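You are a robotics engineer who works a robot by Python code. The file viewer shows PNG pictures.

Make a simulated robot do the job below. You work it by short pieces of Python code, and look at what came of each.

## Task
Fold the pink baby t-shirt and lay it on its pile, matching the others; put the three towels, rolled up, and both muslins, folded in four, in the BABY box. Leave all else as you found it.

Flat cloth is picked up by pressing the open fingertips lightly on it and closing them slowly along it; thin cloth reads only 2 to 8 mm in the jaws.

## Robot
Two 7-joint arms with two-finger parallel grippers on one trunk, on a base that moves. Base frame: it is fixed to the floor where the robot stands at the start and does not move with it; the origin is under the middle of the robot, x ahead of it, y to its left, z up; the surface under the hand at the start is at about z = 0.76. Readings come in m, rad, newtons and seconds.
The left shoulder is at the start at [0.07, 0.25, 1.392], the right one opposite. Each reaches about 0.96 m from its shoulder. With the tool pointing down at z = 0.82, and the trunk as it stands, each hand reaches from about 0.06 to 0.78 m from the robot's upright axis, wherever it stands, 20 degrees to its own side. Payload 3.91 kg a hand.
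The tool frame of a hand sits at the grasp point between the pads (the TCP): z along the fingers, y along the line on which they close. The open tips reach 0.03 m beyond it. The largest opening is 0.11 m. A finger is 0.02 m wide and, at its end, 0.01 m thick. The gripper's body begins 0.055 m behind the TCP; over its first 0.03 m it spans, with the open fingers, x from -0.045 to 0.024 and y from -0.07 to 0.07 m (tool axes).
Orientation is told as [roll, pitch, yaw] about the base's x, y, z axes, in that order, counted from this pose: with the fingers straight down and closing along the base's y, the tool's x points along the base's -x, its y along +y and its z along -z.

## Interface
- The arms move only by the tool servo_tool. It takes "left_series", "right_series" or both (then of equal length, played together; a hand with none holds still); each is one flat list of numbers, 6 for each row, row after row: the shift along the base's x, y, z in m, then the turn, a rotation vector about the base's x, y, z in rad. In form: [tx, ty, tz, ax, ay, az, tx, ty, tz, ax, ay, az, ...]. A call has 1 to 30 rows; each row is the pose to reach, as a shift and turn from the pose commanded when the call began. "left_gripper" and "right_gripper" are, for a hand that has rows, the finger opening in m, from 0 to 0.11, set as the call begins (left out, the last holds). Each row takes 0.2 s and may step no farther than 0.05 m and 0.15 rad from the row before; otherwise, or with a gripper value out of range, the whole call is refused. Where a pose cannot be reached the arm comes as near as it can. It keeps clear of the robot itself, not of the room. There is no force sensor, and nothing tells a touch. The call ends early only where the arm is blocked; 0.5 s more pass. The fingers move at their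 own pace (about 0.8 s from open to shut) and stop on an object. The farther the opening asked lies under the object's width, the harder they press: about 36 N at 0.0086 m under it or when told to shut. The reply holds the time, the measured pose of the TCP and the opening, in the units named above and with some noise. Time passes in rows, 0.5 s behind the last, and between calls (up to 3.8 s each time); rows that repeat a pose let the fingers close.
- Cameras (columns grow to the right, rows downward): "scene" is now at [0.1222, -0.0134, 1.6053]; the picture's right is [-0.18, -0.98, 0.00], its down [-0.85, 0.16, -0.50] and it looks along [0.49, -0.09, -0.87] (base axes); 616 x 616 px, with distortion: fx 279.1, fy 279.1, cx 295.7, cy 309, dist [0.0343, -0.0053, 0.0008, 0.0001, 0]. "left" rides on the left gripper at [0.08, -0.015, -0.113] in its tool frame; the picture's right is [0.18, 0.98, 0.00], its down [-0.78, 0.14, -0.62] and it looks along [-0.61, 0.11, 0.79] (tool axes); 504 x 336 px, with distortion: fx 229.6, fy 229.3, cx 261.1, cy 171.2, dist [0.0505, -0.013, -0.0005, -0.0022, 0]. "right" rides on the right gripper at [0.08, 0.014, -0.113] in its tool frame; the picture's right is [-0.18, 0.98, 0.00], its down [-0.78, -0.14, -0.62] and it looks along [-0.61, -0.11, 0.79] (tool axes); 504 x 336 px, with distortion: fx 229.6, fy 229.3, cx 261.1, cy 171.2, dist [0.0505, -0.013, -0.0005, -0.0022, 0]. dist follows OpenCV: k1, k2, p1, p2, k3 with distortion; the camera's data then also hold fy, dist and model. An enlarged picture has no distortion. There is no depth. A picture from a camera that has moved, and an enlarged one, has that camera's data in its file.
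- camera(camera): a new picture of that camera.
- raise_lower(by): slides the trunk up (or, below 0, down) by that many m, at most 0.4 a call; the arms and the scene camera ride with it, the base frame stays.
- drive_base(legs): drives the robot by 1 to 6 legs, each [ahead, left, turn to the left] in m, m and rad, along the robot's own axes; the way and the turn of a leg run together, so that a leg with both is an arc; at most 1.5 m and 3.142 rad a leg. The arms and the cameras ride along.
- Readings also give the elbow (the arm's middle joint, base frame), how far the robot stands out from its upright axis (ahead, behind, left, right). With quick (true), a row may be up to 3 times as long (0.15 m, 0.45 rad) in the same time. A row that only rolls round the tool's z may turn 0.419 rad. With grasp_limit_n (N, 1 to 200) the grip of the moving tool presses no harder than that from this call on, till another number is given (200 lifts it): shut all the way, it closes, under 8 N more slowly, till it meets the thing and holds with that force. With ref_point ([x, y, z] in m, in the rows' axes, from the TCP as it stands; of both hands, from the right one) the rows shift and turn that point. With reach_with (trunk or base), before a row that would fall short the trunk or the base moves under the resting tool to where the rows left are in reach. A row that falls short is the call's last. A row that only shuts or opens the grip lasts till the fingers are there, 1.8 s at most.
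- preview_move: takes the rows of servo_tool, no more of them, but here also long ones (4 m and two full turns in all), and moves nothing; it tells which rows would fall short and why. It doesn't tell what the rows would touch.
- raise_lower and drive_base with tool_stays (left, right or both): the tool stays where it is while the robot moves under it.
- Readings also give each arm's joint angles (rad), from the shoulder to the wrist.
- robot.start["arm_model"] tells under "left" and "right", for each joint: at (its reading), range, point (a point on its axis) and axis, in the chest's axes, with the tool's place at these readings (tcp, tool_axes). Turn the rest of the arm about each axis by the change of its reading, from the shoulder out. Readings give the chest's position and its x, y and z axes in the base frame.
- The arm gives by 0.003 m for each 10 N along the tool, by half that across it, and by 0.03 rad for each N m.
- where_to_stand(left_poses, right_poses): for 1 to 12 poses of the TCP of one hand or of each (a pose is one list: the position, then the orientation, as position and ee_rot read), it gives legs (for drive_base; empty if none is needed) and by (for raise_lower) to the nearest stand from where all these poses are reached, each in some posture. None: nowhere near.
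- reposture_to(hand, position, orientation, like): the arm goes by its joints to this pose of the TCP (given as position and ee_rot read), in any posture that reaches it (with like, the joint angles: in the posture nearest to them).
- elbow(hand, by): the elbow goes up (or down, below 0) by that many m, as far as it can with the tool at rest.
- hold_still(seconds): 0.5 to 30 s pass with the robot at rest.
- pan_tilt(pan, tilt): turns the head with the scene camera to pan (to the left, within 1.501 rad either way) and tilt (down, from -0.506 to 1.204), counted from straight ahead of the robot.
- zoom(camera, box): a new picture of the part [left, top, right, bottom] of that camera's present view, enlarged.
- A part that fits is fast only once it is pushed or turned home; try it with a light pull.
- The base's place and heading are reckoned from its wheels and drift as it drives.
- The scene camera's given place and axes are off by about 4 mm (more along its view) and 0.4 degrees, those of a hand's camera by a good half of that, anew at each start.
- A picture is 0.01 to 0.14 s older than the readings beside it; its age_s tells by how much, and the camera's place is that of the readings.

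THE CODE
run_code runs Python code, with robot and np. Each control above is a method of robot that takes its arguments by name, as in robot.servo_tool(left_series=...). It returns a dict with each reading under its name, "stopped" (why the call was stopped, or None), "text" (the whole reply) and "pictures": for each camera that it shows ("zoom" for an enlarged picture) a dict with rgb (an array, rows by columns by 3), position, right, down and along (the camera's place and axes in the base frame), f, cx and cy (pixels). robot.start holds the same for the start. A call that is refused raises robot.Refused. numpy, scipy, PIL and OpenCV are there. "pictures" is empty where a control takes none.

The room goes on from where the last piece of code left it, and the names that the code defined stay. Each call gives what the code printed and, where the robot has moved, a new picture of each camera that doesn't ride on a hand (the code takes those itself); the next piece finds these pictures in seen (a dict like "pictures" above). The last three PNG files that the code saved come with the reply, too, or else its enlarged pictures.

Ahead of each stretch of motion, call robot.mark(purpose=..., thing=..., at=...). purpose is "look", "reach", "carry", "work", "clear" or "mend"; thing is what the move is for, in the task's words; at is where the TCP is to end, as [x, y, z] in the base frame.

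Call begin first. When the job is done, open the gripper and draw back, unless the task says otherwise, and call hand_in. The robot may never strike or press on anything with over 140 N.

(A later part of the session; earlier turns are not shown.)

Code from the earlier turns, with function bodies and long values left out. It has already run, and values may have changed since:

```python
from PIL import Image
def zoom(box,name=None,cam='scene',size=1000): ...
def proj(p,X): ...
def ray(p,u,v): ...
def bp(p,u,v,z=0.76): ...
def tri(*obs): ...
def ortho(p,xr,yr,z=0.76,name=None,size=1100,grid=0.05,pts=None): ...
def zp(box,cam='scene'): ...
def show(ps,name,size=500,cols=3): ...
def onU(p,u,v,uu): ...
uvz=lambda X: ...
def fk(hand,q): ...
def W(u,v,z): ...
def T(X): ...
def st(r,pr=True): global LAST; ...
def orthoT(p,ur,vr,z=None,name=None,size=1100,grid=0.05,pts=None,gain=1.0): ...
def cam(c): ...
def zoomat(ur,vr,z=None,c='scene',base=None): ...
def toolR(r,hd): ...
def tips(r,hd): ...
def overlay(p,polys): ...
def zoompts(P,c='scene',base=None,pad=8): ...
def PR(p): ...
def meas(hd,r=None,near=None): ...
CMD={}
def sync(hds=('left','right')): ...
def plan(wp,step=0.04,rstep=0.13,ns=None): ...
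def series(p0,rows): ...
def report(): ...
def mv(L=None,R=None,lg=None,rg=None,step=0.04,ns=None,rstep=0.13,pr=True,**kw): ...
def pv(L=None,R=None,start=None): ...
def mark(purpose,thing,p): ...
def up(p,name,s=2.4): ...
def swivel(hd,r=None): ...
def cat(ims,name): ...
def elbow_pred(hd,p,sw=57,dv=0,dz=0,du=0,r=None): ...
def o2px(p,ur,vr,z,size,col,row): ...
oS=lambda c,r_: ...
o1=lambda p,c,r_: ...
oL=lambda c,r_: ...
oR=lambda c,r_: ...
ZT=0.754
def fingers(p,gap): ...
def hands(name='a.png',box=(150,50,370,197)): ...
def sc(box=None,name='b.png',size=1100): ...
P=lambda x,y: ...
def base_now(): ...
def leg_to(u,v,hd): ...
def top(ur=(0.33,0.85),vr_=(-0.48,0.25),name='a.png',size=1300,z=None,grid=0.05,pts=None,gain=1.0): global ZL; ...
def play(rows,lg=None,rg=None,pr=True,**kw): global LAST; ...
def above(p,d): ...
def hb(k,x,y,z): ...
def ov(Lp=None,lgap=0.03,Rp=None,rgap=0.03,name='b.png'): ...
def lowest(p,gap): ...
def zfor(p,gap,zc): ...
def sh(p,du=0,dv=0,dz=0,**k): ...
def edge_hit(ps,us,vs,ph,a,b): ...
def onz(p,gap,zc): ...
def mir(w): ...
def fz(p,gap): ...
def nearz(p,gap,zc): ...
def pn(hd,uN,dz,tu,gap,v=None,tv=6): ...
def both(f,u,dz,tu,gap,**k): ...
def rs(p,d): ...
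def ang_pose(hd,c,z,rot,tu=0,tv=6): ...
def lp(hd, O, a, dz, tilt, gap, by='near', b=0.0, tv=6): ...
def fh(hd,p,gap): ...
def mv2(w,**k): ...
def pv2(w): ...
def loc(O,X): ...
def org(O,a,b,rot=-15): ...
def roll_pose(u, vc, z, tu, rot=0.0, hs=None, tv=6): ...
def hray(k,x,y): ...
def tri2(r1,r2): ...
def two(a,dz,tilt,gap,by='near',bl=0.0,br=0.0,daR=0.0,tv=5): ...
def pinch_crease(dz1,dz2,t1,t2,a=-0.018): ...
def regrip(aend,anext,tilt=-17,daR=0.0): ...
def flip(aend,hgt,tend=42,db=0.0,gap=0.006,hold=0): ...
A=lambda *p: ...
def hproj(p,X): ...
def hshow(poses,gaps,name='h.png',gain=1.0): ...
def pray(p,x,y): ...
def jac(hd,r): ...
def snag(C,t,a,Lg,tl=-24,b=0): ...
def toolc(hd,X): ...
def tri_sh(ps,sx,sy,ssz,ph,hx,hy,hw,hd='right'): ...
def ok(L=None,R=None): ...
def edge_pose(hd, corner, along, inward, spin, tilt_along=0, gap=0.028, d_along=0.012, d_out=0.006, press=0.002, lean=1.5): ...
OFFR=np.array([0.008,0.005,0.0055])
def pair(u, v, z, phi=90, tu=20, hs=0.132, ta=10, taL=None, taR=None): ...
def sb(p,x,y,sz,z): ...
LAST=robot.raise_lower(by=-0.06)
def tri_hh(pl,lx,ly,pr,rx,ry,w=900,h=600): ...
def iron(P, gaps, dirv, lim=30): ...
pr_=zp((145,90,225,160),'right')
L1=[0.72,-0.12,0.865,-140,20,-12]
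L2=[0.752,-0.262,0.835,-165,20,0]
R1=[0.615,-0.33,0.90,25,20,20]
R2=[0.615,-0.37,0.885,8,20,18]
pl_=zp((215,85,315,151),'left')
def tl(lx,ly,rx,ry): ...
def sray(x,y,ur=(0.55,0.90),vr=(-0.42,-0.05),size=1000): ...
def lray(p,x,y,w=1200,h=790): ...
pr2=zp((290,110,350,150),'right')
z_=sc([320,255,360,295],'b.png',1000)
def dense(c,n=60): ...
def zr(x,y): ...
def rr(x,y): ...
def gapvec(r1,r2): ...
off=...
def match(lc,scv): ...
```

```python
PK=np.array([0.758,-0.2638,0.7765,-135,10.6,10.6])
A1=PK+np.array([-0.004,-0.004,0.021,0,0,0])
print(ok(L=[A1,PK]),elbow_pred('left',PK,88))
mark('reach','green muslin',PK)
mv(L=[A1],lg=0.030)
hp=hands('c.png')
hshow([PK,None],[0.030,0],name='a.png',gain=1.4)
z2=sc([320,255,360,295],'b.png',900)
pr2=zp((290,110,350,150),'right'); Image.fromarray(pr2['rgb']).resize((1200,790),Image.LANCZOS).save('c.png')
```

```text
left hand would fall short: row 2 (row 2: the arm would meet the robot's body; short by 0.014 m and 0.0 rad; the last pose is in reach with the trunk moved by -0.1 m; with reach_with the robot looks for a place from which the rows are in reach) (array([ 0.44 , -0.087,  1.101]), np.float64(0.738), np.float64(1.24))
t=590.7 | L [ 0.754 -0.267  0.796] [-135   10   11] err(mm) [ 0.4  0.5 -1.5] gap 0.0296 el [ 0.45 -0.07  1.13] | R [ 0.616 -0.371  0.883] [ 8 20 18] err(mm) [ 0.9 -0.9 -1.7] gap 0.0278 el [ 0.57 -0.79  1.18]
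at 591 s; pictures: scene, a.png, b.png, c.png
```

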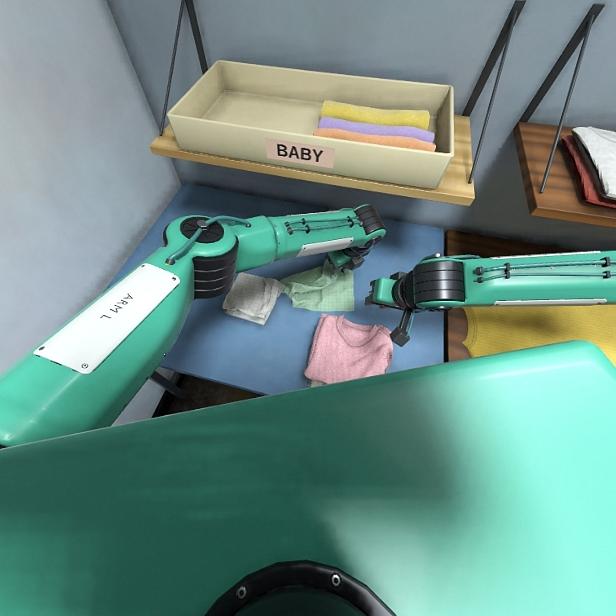

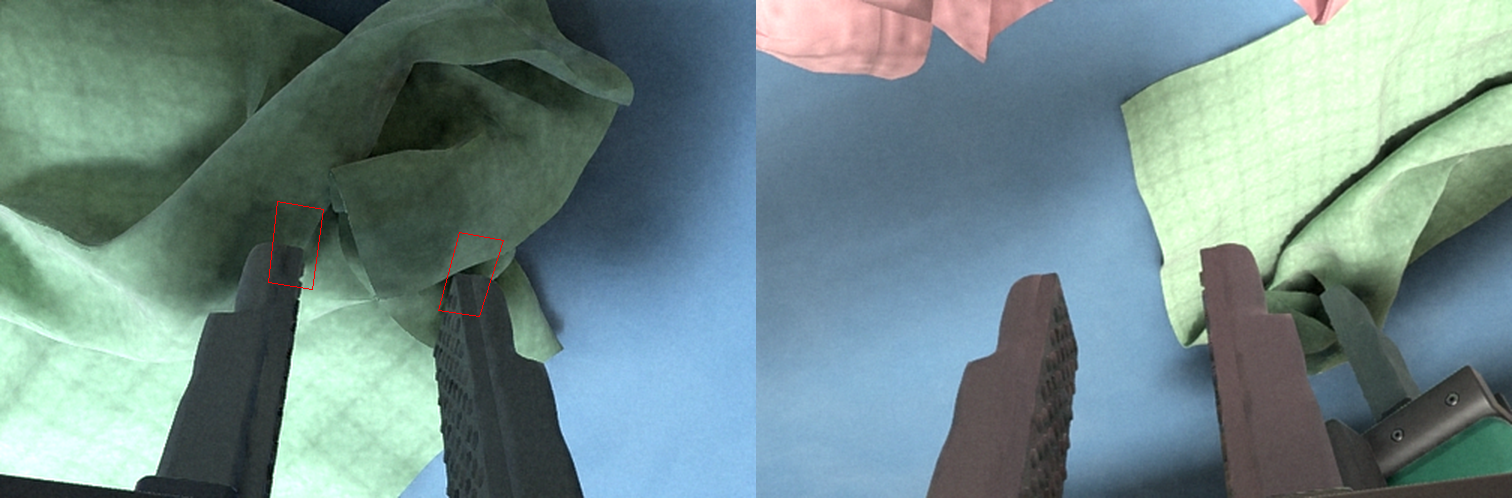

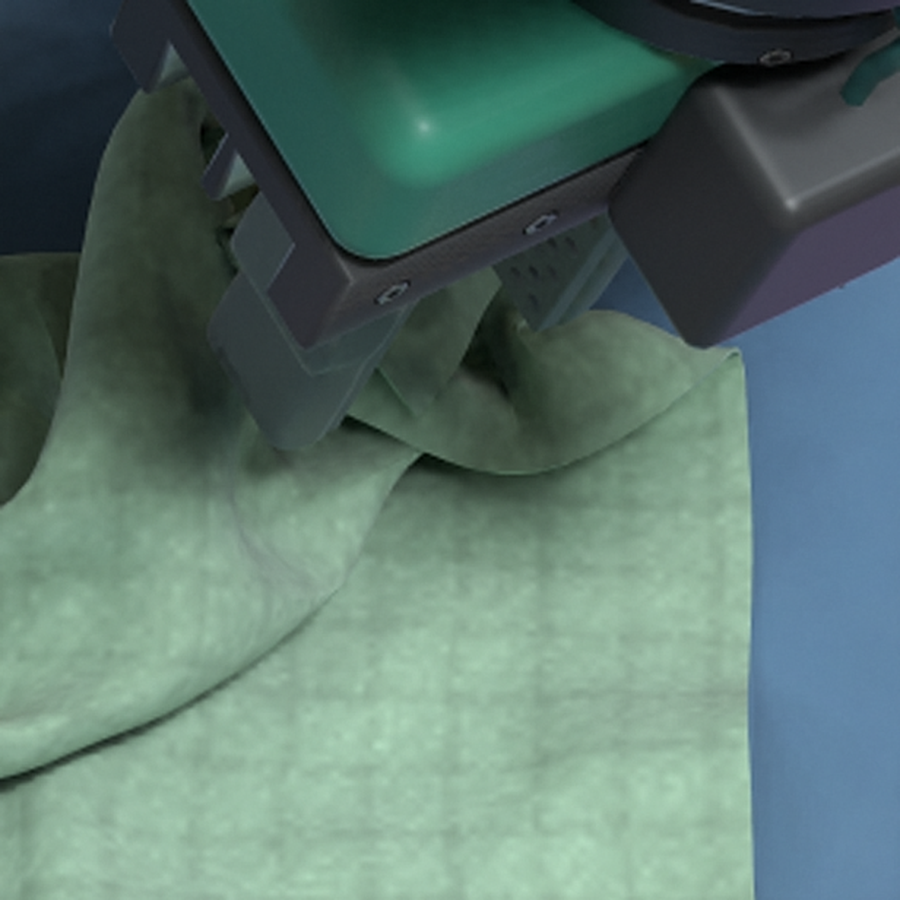

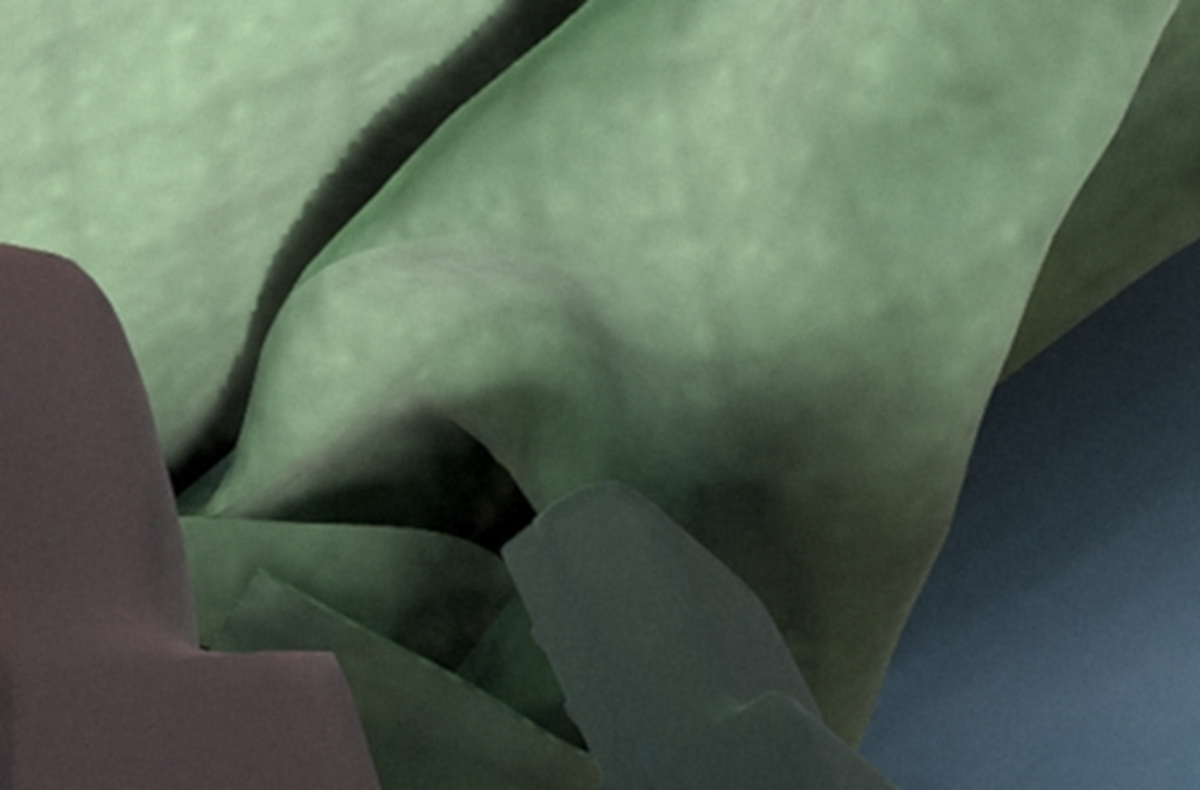

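```python
for tu,tv in ((10.6,7),(9,5),(8,4),(6,3),(13,8),(15,10),(11,3)):
    P=np.array([0.7585,-0.2638,0.7765,-135,tu,tv]);print(tu,tv,ok(L=[P])[:130],elbow_pred('left',P,88))
print(LAST['trunk travel left (down, up)'])
```

```text
10.6 7 OK (array([ 0.44 , -0.073,  1.102]), np.float64(0.733), np.float64(1.2))
9 5 OK (array([ 0.441, -0.072,  1.103]), np.float64(0.736), np.float64(1.19))
8 4 OK (array([ 0.441, -0.073,  1.103]), np.float64(0.738), np.float64(1.2))
6 3 OK (array([ 0.441, -0.08 ,  1.104]), np.float64(0.743), np.float64(1.21))
13 8 OK (array([ 0.44 , -0.067,  1.1  ]), np.float64(0.727), np.float64(1.19))
15 10 OK (array([ 0.439, -0.067,  1.098]), np.float64(0.724), np.float64(1.19))
11 3 OK (array([ 0.44 , -0.056,  1.102]), np.float64(0.727), np.float64(1.15))
[-0.668, 0.272]
at 591 s; pictures: scene
```

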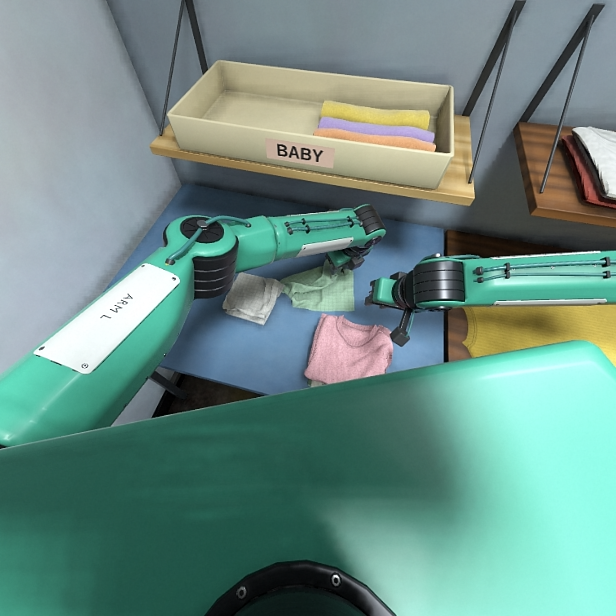

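```python
print(tri2(lray(pl_,548,541),lray(hp[0],376,298,756,498)),tri2(lray(pl_,240,285),lray(hp[0],330,168,756,498)),tri2(lray(pl_,1114,373),lray(hp[0],557,359,756,498)))
print(tri2(zr(467,463),lray(hp[0],376,298,756,498)))
PK=np.array([0.7592,-0.2643,0.778,-135,10,7])
mv(L=[PK],step=0.01)
pl2=zp((215,85,315,151),'left'); Image.fromarray(np.clip(pl2['rgb']*1.6,0,255).astype(np.uint8)).resize((1200,790),Image.LANCZOS).save('a.png')
z2=sc([320,255,360,295],'b.png',900)
pr2=zp((290,110,350,150),'right'); Image.fromarray(np.clip(pr2['rgb']*1.4,0,255).astype(np.uint8)).resize((1200,790),Image.LANCZOS).save('c.png')
```

```text
(array([ 0.7538, -0.265 ,  0.7945]), 0.0007) (array([ 0.763 , -0.2371,  0.8153]), 0.0008) (array([ 0.7789, -0.2945,  0.8045]), 0.0022)
(array([ 0.7512, -0.2711,  0.7714]), 0.0006)
t=591.7 | L [ 0.759 -0.265  0.777] [-135   10    7] err(mm) [ 0.1 -0.3 -1.2] gap 0.0296 el [ 0.44 -0.07  1.11] | R [ 0.616 -0.371  0.884] [ 8 20 18] err(mm) [ 1.1 -1.2 -1.4] gap 0.0278 el [ 0.57 -0.79  1.18]
at 592 s; pictures: scene, a.png, b.png, c.png
```

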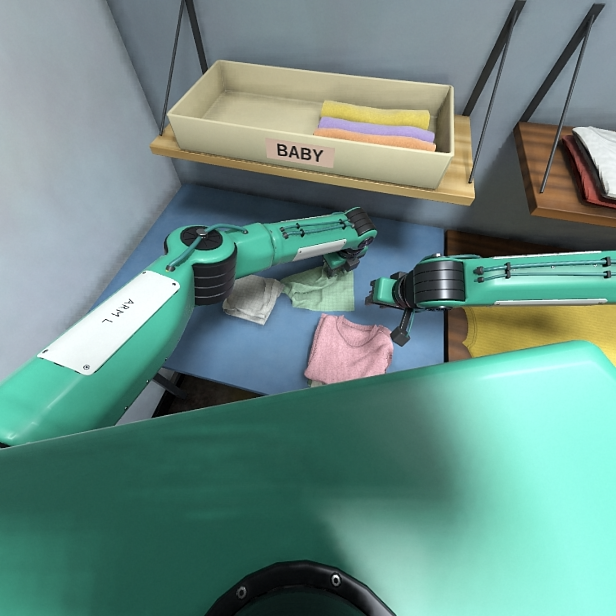

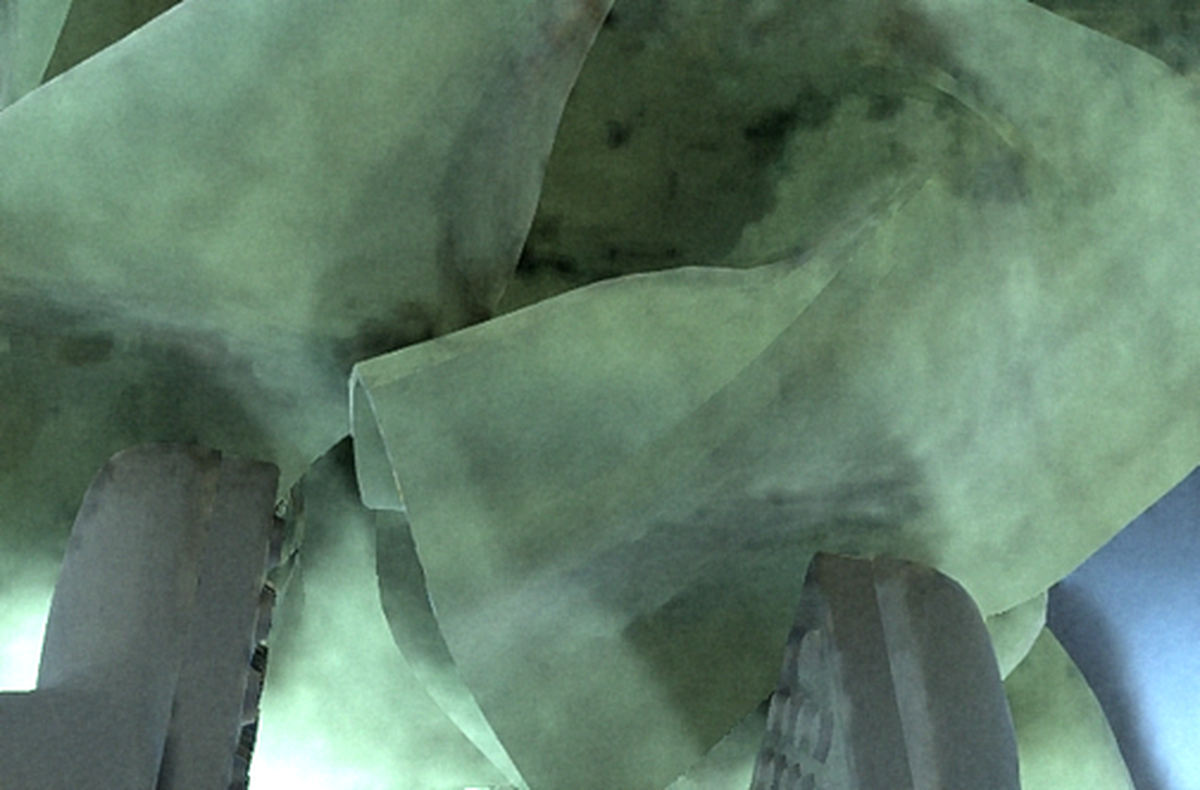

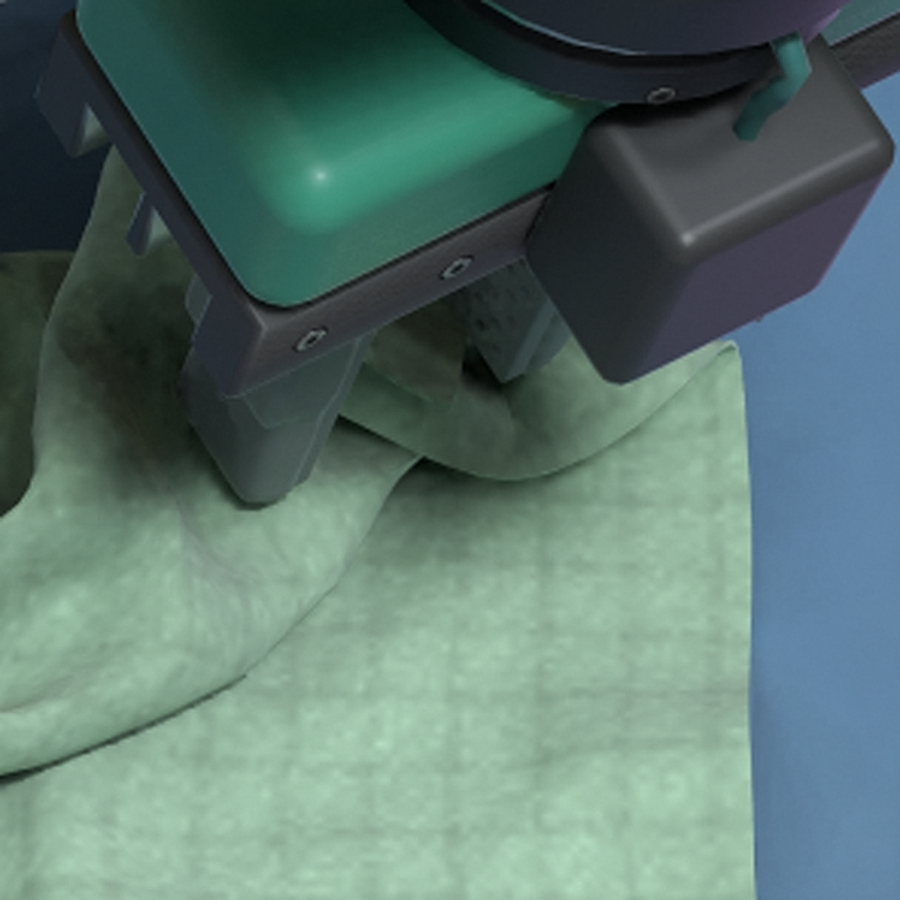

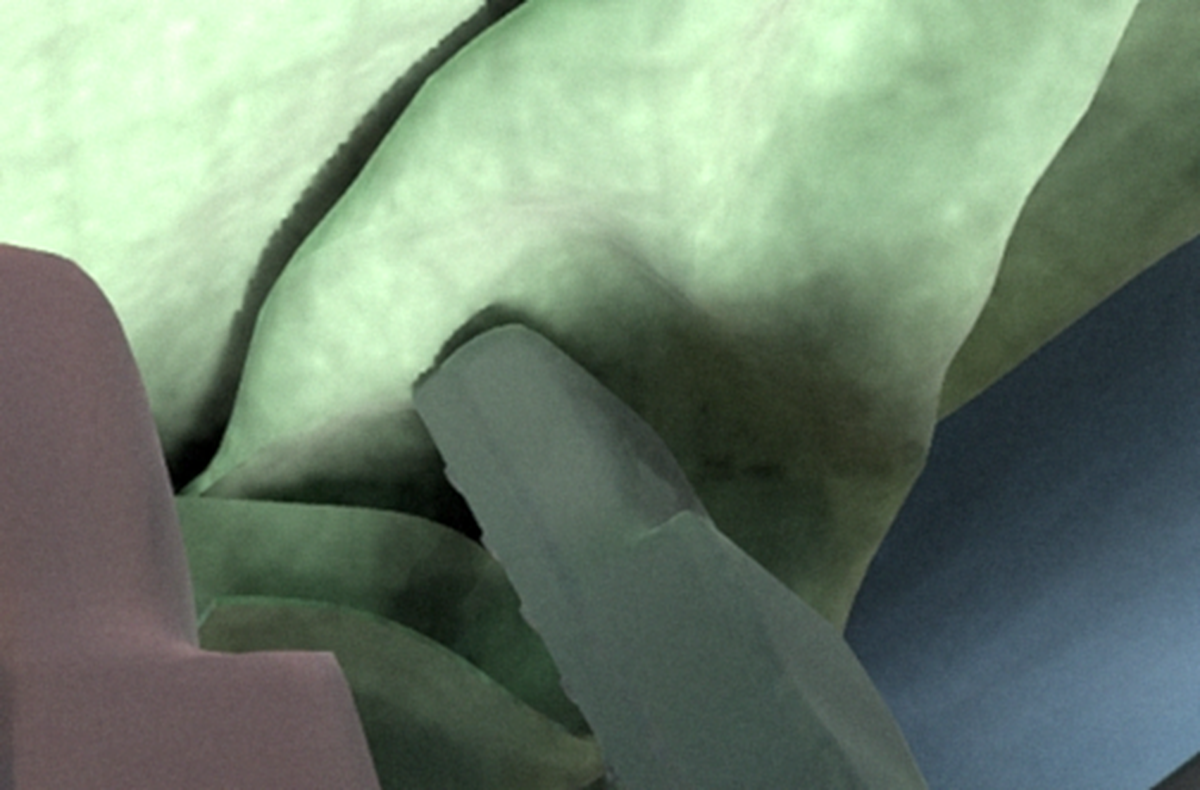

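```python
PK2=PK+np.array([-0.001,-0.001,0.0005,0,0,0])
mv(L=[PK2],lg=0.0,ns=[5],grasp_limit_n=25)
pl2=zp((215,85,315,151),'left'); Image.fromarray(np.clip(pl2['rgb']*1.6,0,255).astype(np.uint8)).resize((1200,790),Image.LANCZOS).save('a.png')
z2=sc([320,255,360,295],'b.png',900)
pr2=zp((290,110,350,150),'right'); Image.fromarray(np.clip(pr2['rgb']*1.4,0,255).astype(np.uint8)).resize((1200,790),Image.LANCZOS).save('c.png')
```

```text
t=594.3 | L [ 0.758 -0.265  0.778] [-135   10    7] err(mm) [-0.5  0.4 -0.8] gap 0.0022 el [ 0.44 -0.07  1.11] | R [ 0.616 -0.371  0.884] [ 8 20 18] err(mm) [ 1.  -1.  -1.4] gap 0.0278 el [ 0.57 -0.79  1.18]
at 594 s; pictures: scene, a.png, b.png, c.png
```

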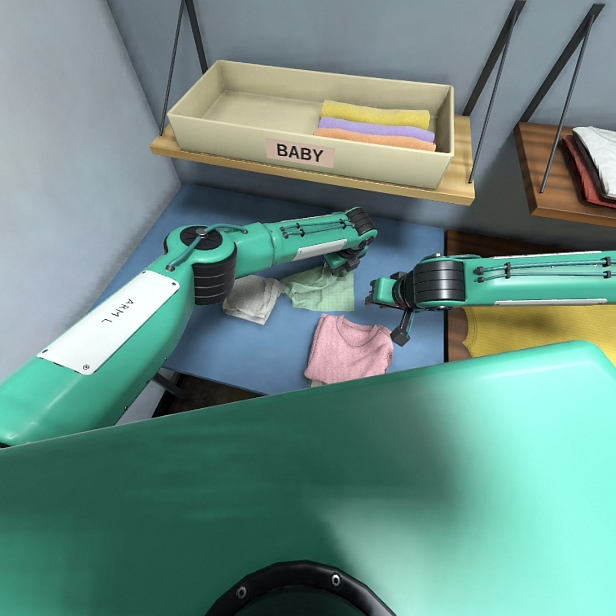

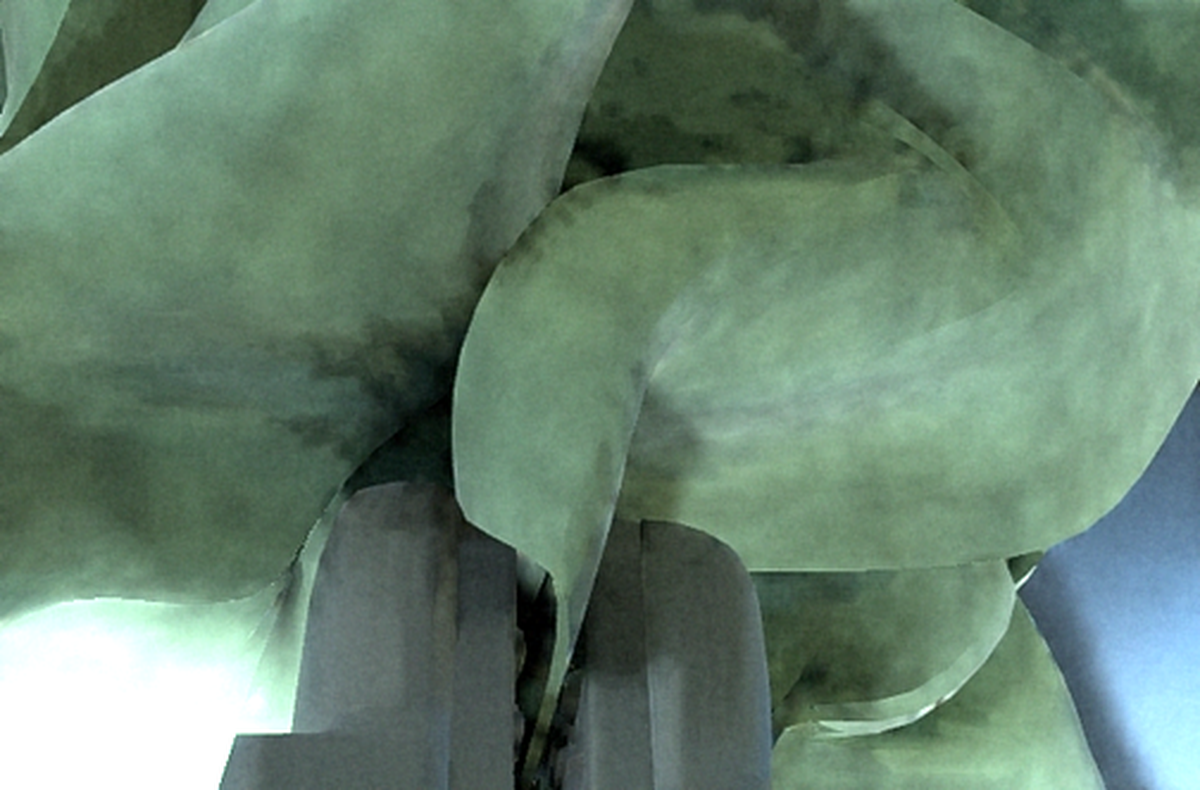

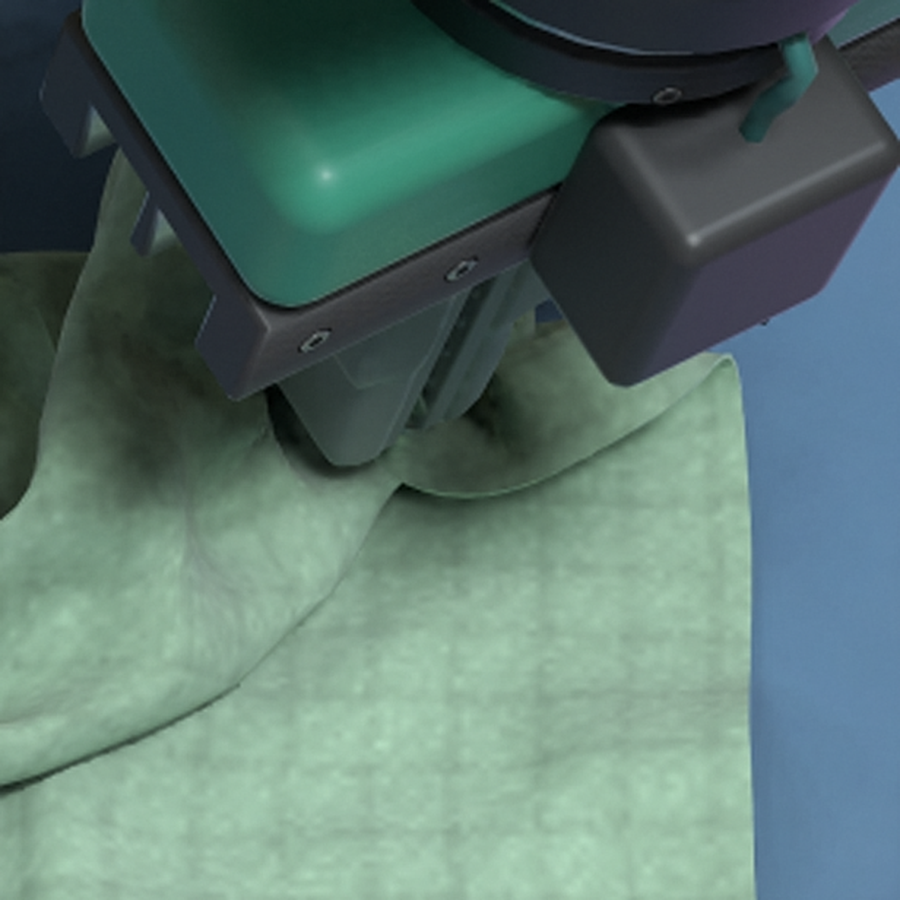

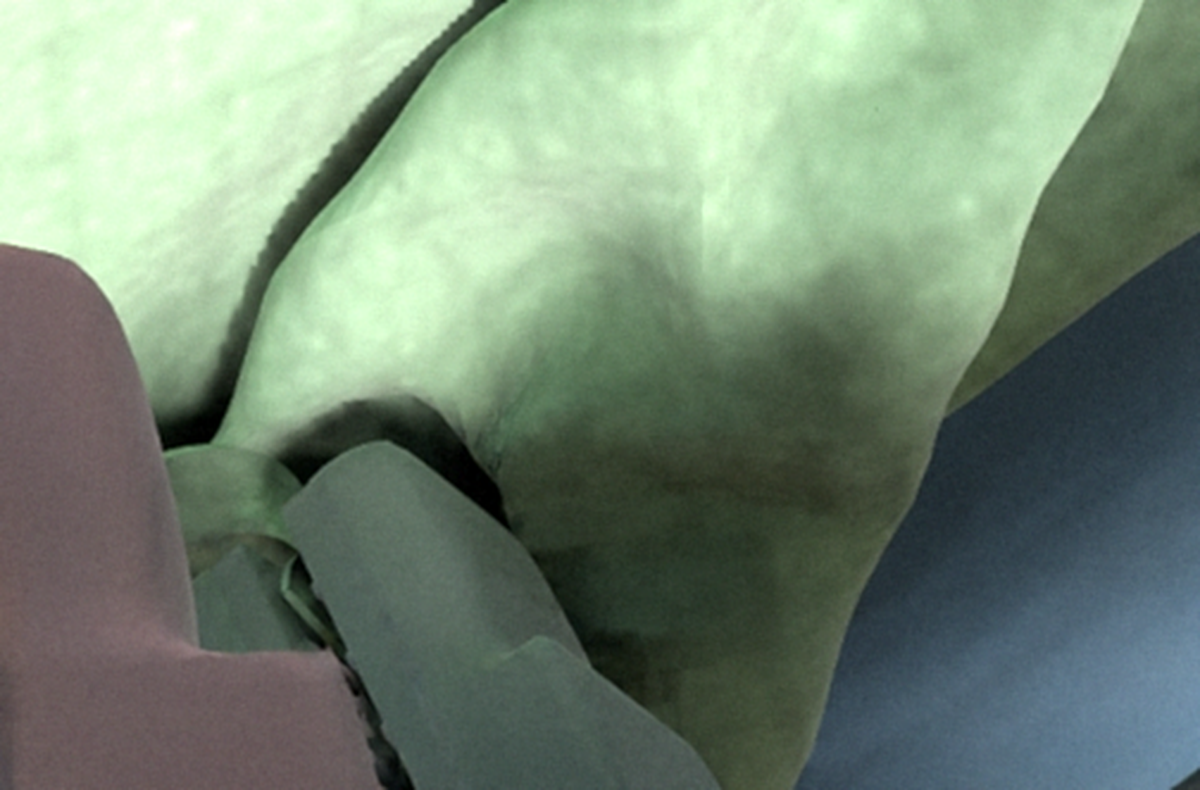

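```python
K2=np.array([0.646,-0.339])+OFFR[:2]
PR2=edge_pose('right',K2,(0.99,0.16),(-0.16,0.99),9,tilt_along=8,gap=0.028,d_along=0.014,d_out=0.006)
print(PR2)
L1=[0.752,-0.25,0.805,-120,15,-2];L2=[0.745,-0.19,0.845,-60,22,-12]
R1=[0.63,-0.36,0.875,8,17,13];R2=PR2+np.array([0.002,0,0.045,0,0,0])
print(ok(L=[L1,L2],R=[R1,R2]),elbow_pred('right',R2,88))
mark('work','green muslin',L2)
mv(L=[L1,L2],R=[R1,R2])
hp=hands('c.png');hshow([None,PR2],[0,0.028],name='a.png',gain=1.2)
z2=sc([270,235,370,335],'b.png',1000)
```

```text
[ 0.6665443  -0.32386883  0.76400732  9.          7.65820513  2.75715328]
OK (array([ 0.622, -0.695,  1.107]), np.float64(0.453), np.float64(1.3))
t=597.8 | L [ 0.745 -0.189  0.844] [-60  22 -12] err(mm) [-0.3  0.7 -0.8] gap 0.0022 el [0.39 0.11 1.1 ] | R [ 0.669 -0.323  0.808] [9 8 3] err(mm) [ 0.1  0.9 -1.3] gap 0.0278 el [ 0.64 -0.69  1.15]
at 598 s; pictures: scene, c.png, a.png, b.png
```

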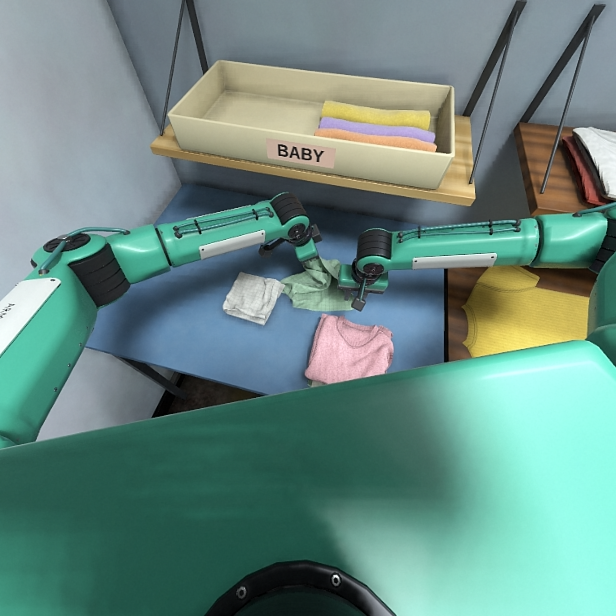

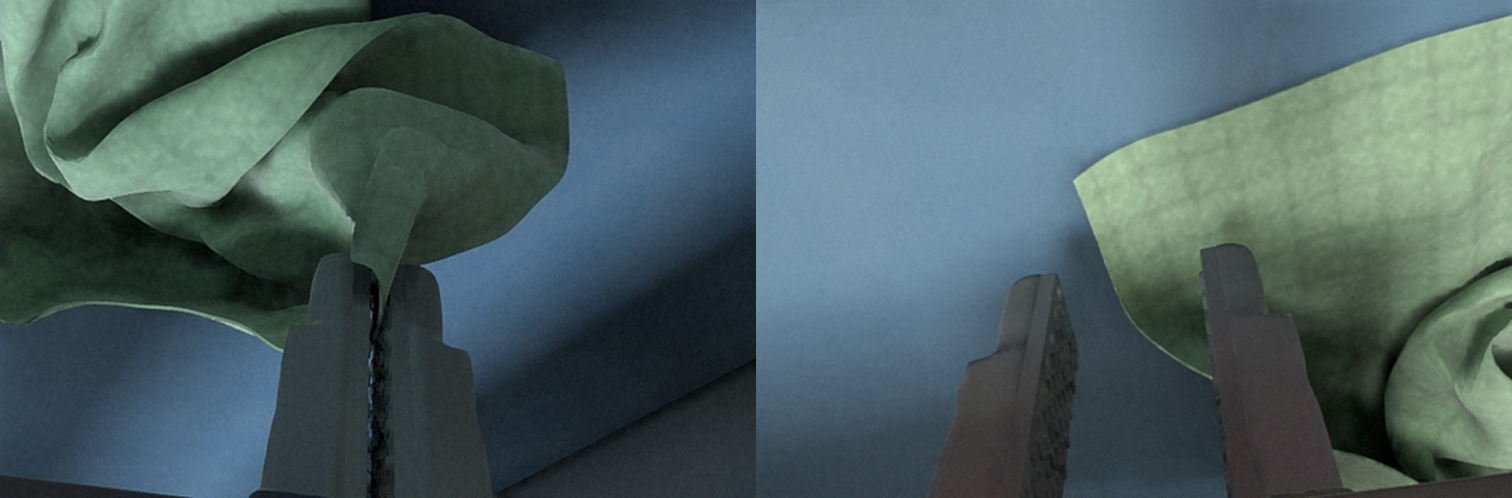

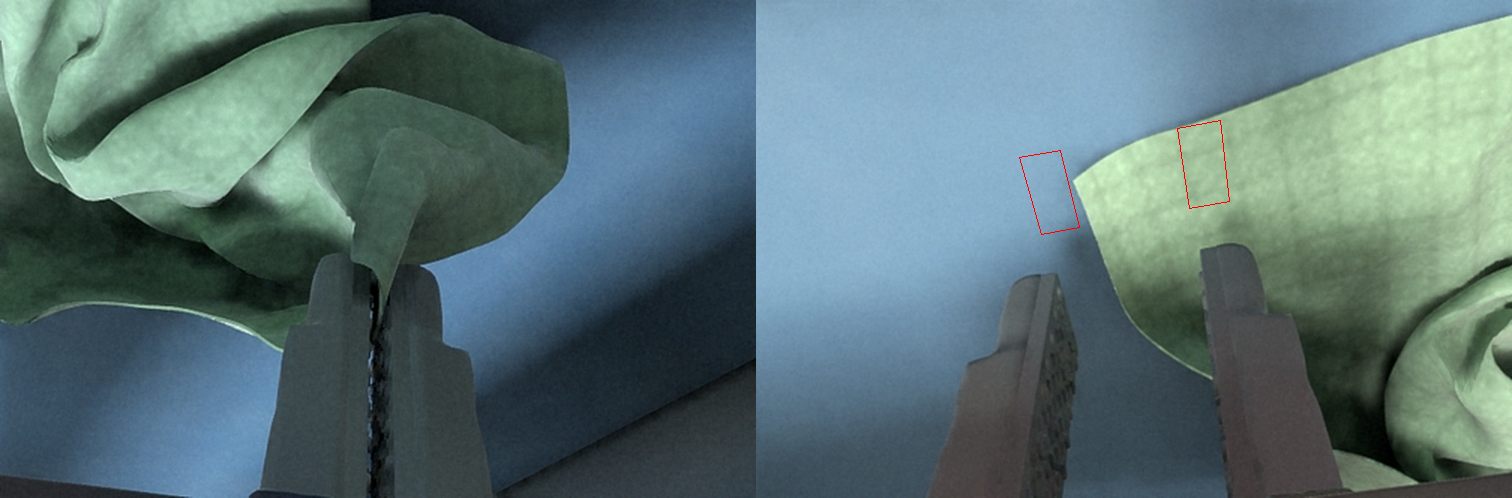

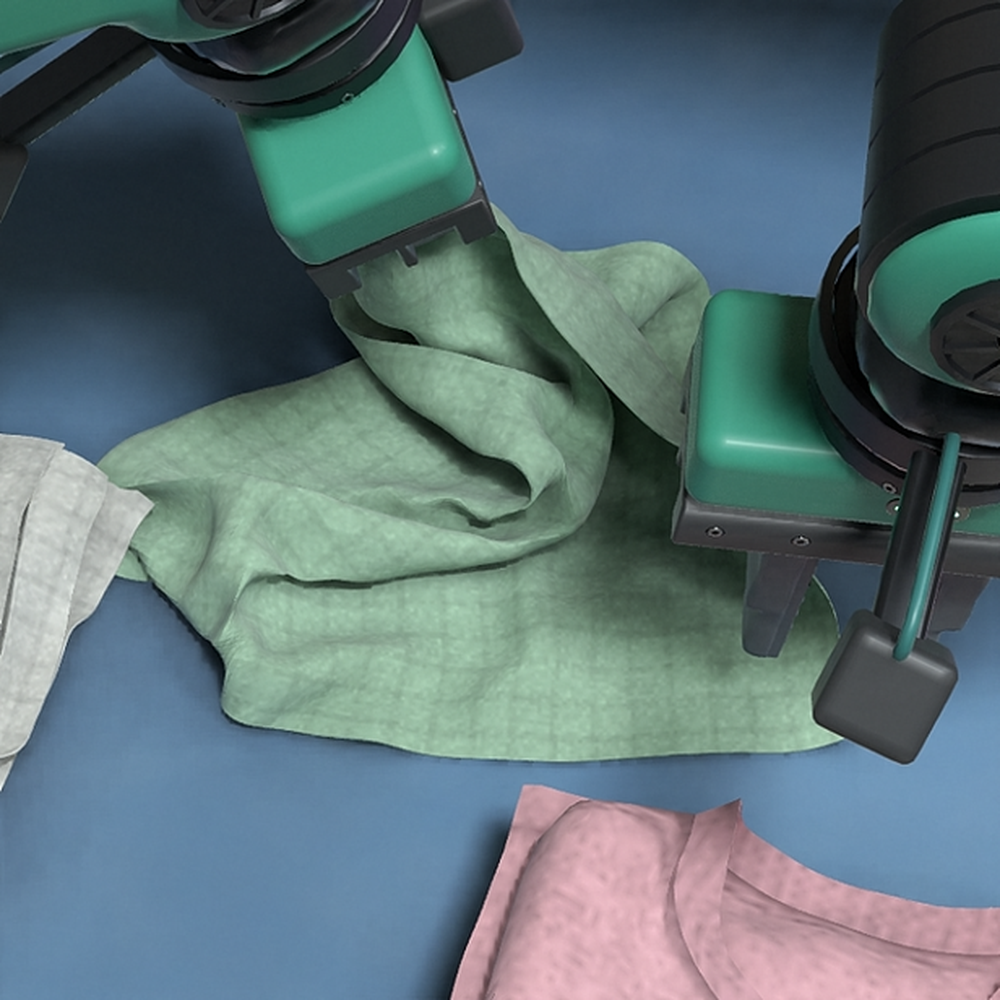

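```python
q=robot.camera(camera='right')['pictures']['right'];Image.fromarray(q['rgb']).resize((1260,840),Image.LANCZOS).save('a.png')
X=W(*CMD['left'][:3]);print(hproj(q,np.array(CMD['left'][:3])) if False else proj(q,X))
c=proj(q,X)
pr2=zp((c[0]-60,c[1]-55,c[0]+60,c[1]+25),'right'); Image.fromarray(np.clip(pr2['rgb']*1.4,0,255).astype(np.uint8)).resize((1200,790),Image.LANCZOS).save('b.png')
pl2=zp((190,60,330,170),'left'); Image.fromarray(np.clip(pl2['rgb']*1.8,0,255).astype(np.uint8)).resize((1200,790),Image.LANCZOS).save('c.png')
```

```text
[428.01063225 232.26829933]
at 598 s; pictures: a.png, b.png, c.png
```

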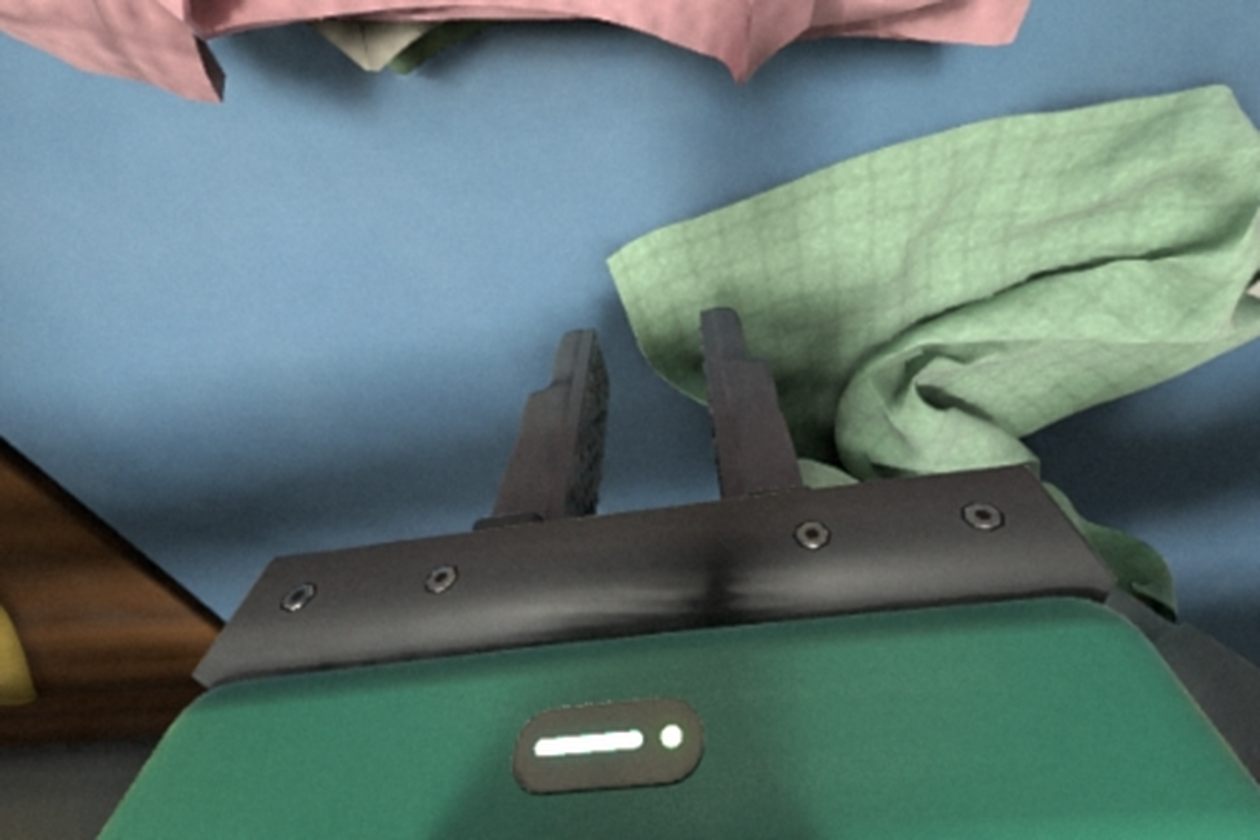

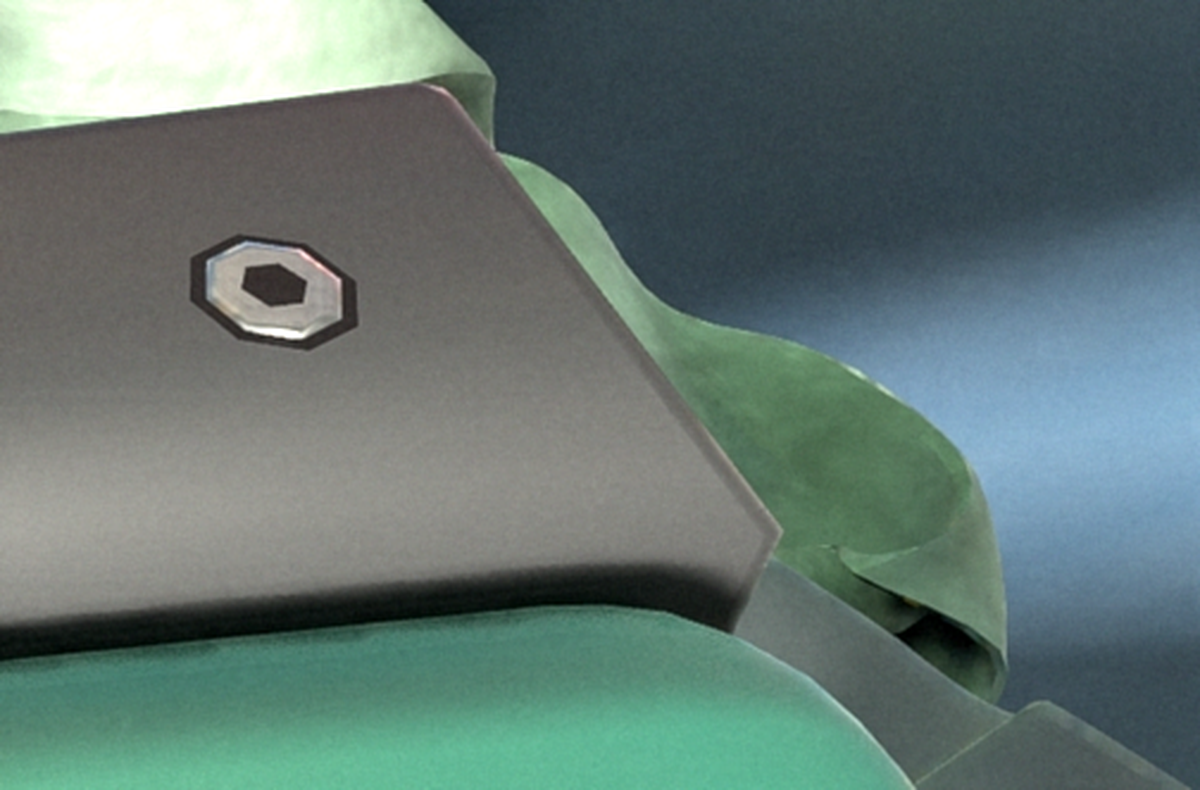

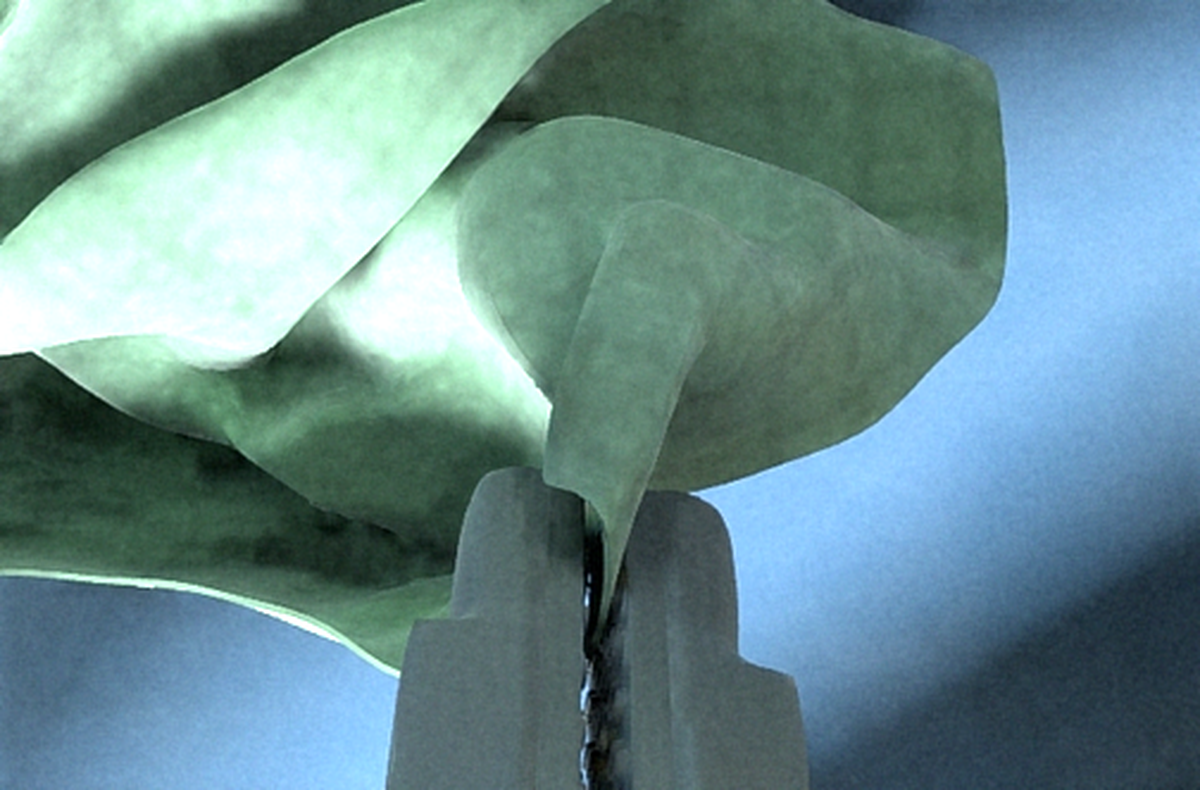

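```python
k=hb(1,1074,181,0.764);h1=hb(1,1120,295,0.767);h2=hb(1,1250,103,0.764);print(k,h1,h2)
al=(h1-k)[:2];al/=np.linalg.norm(al);print(np.degrees(np.arctan2(al[1],al[0])))
sp=np.degrees(np.arctan2(al[1],al[0]))
PR2=edge_pose('right',k,al,(h2-k)[:2],sp,tilt_along=8,gap=0.028,d_along=0.011,d_out=0.006);print(PR2)
hshow([None,PR2],[0,0.028],name='a.png',gain=1.2)
mark('reach','green muslin',PR2)
mv(R=[PR2+np.array([0,0,0.012,0,0,0]),PR2],step=[0.02,0.006])
pr2=zp((200,70,320,150),'right'); Image.fromarray(np.clip(pr2['rgb']*1.2,0,255).astype(np.uint8)).resize((900,593),Image.LANCZOS).save('b.png')
```

```text
[ 0.66612561 -0.33659832  0.764     ] [ 0.69871778 -0.32677768  0.767     ] [ 0.64870742 -0.29532039  0.764     ]
16.768559756435476
[ 0.67434981 -0.32576493  0.76399763 16.76855976  7.22706399  3.74426844]
t=598.9 | L [ 0.744 -0.189  0.845] [-60  22 -12] err(mm) [-0.8  1.   0.1] gap 0.0022 el [0.39 0.11 1.1 ] | R [ 0.675 -0.324  0.767] [17  7  4] err(mm) [0.2 1.3 2.7] gap 0.0278 el [ 0.64 -0.68  1.13]
at 599 s; pictures: scene, a.png, b.png
```

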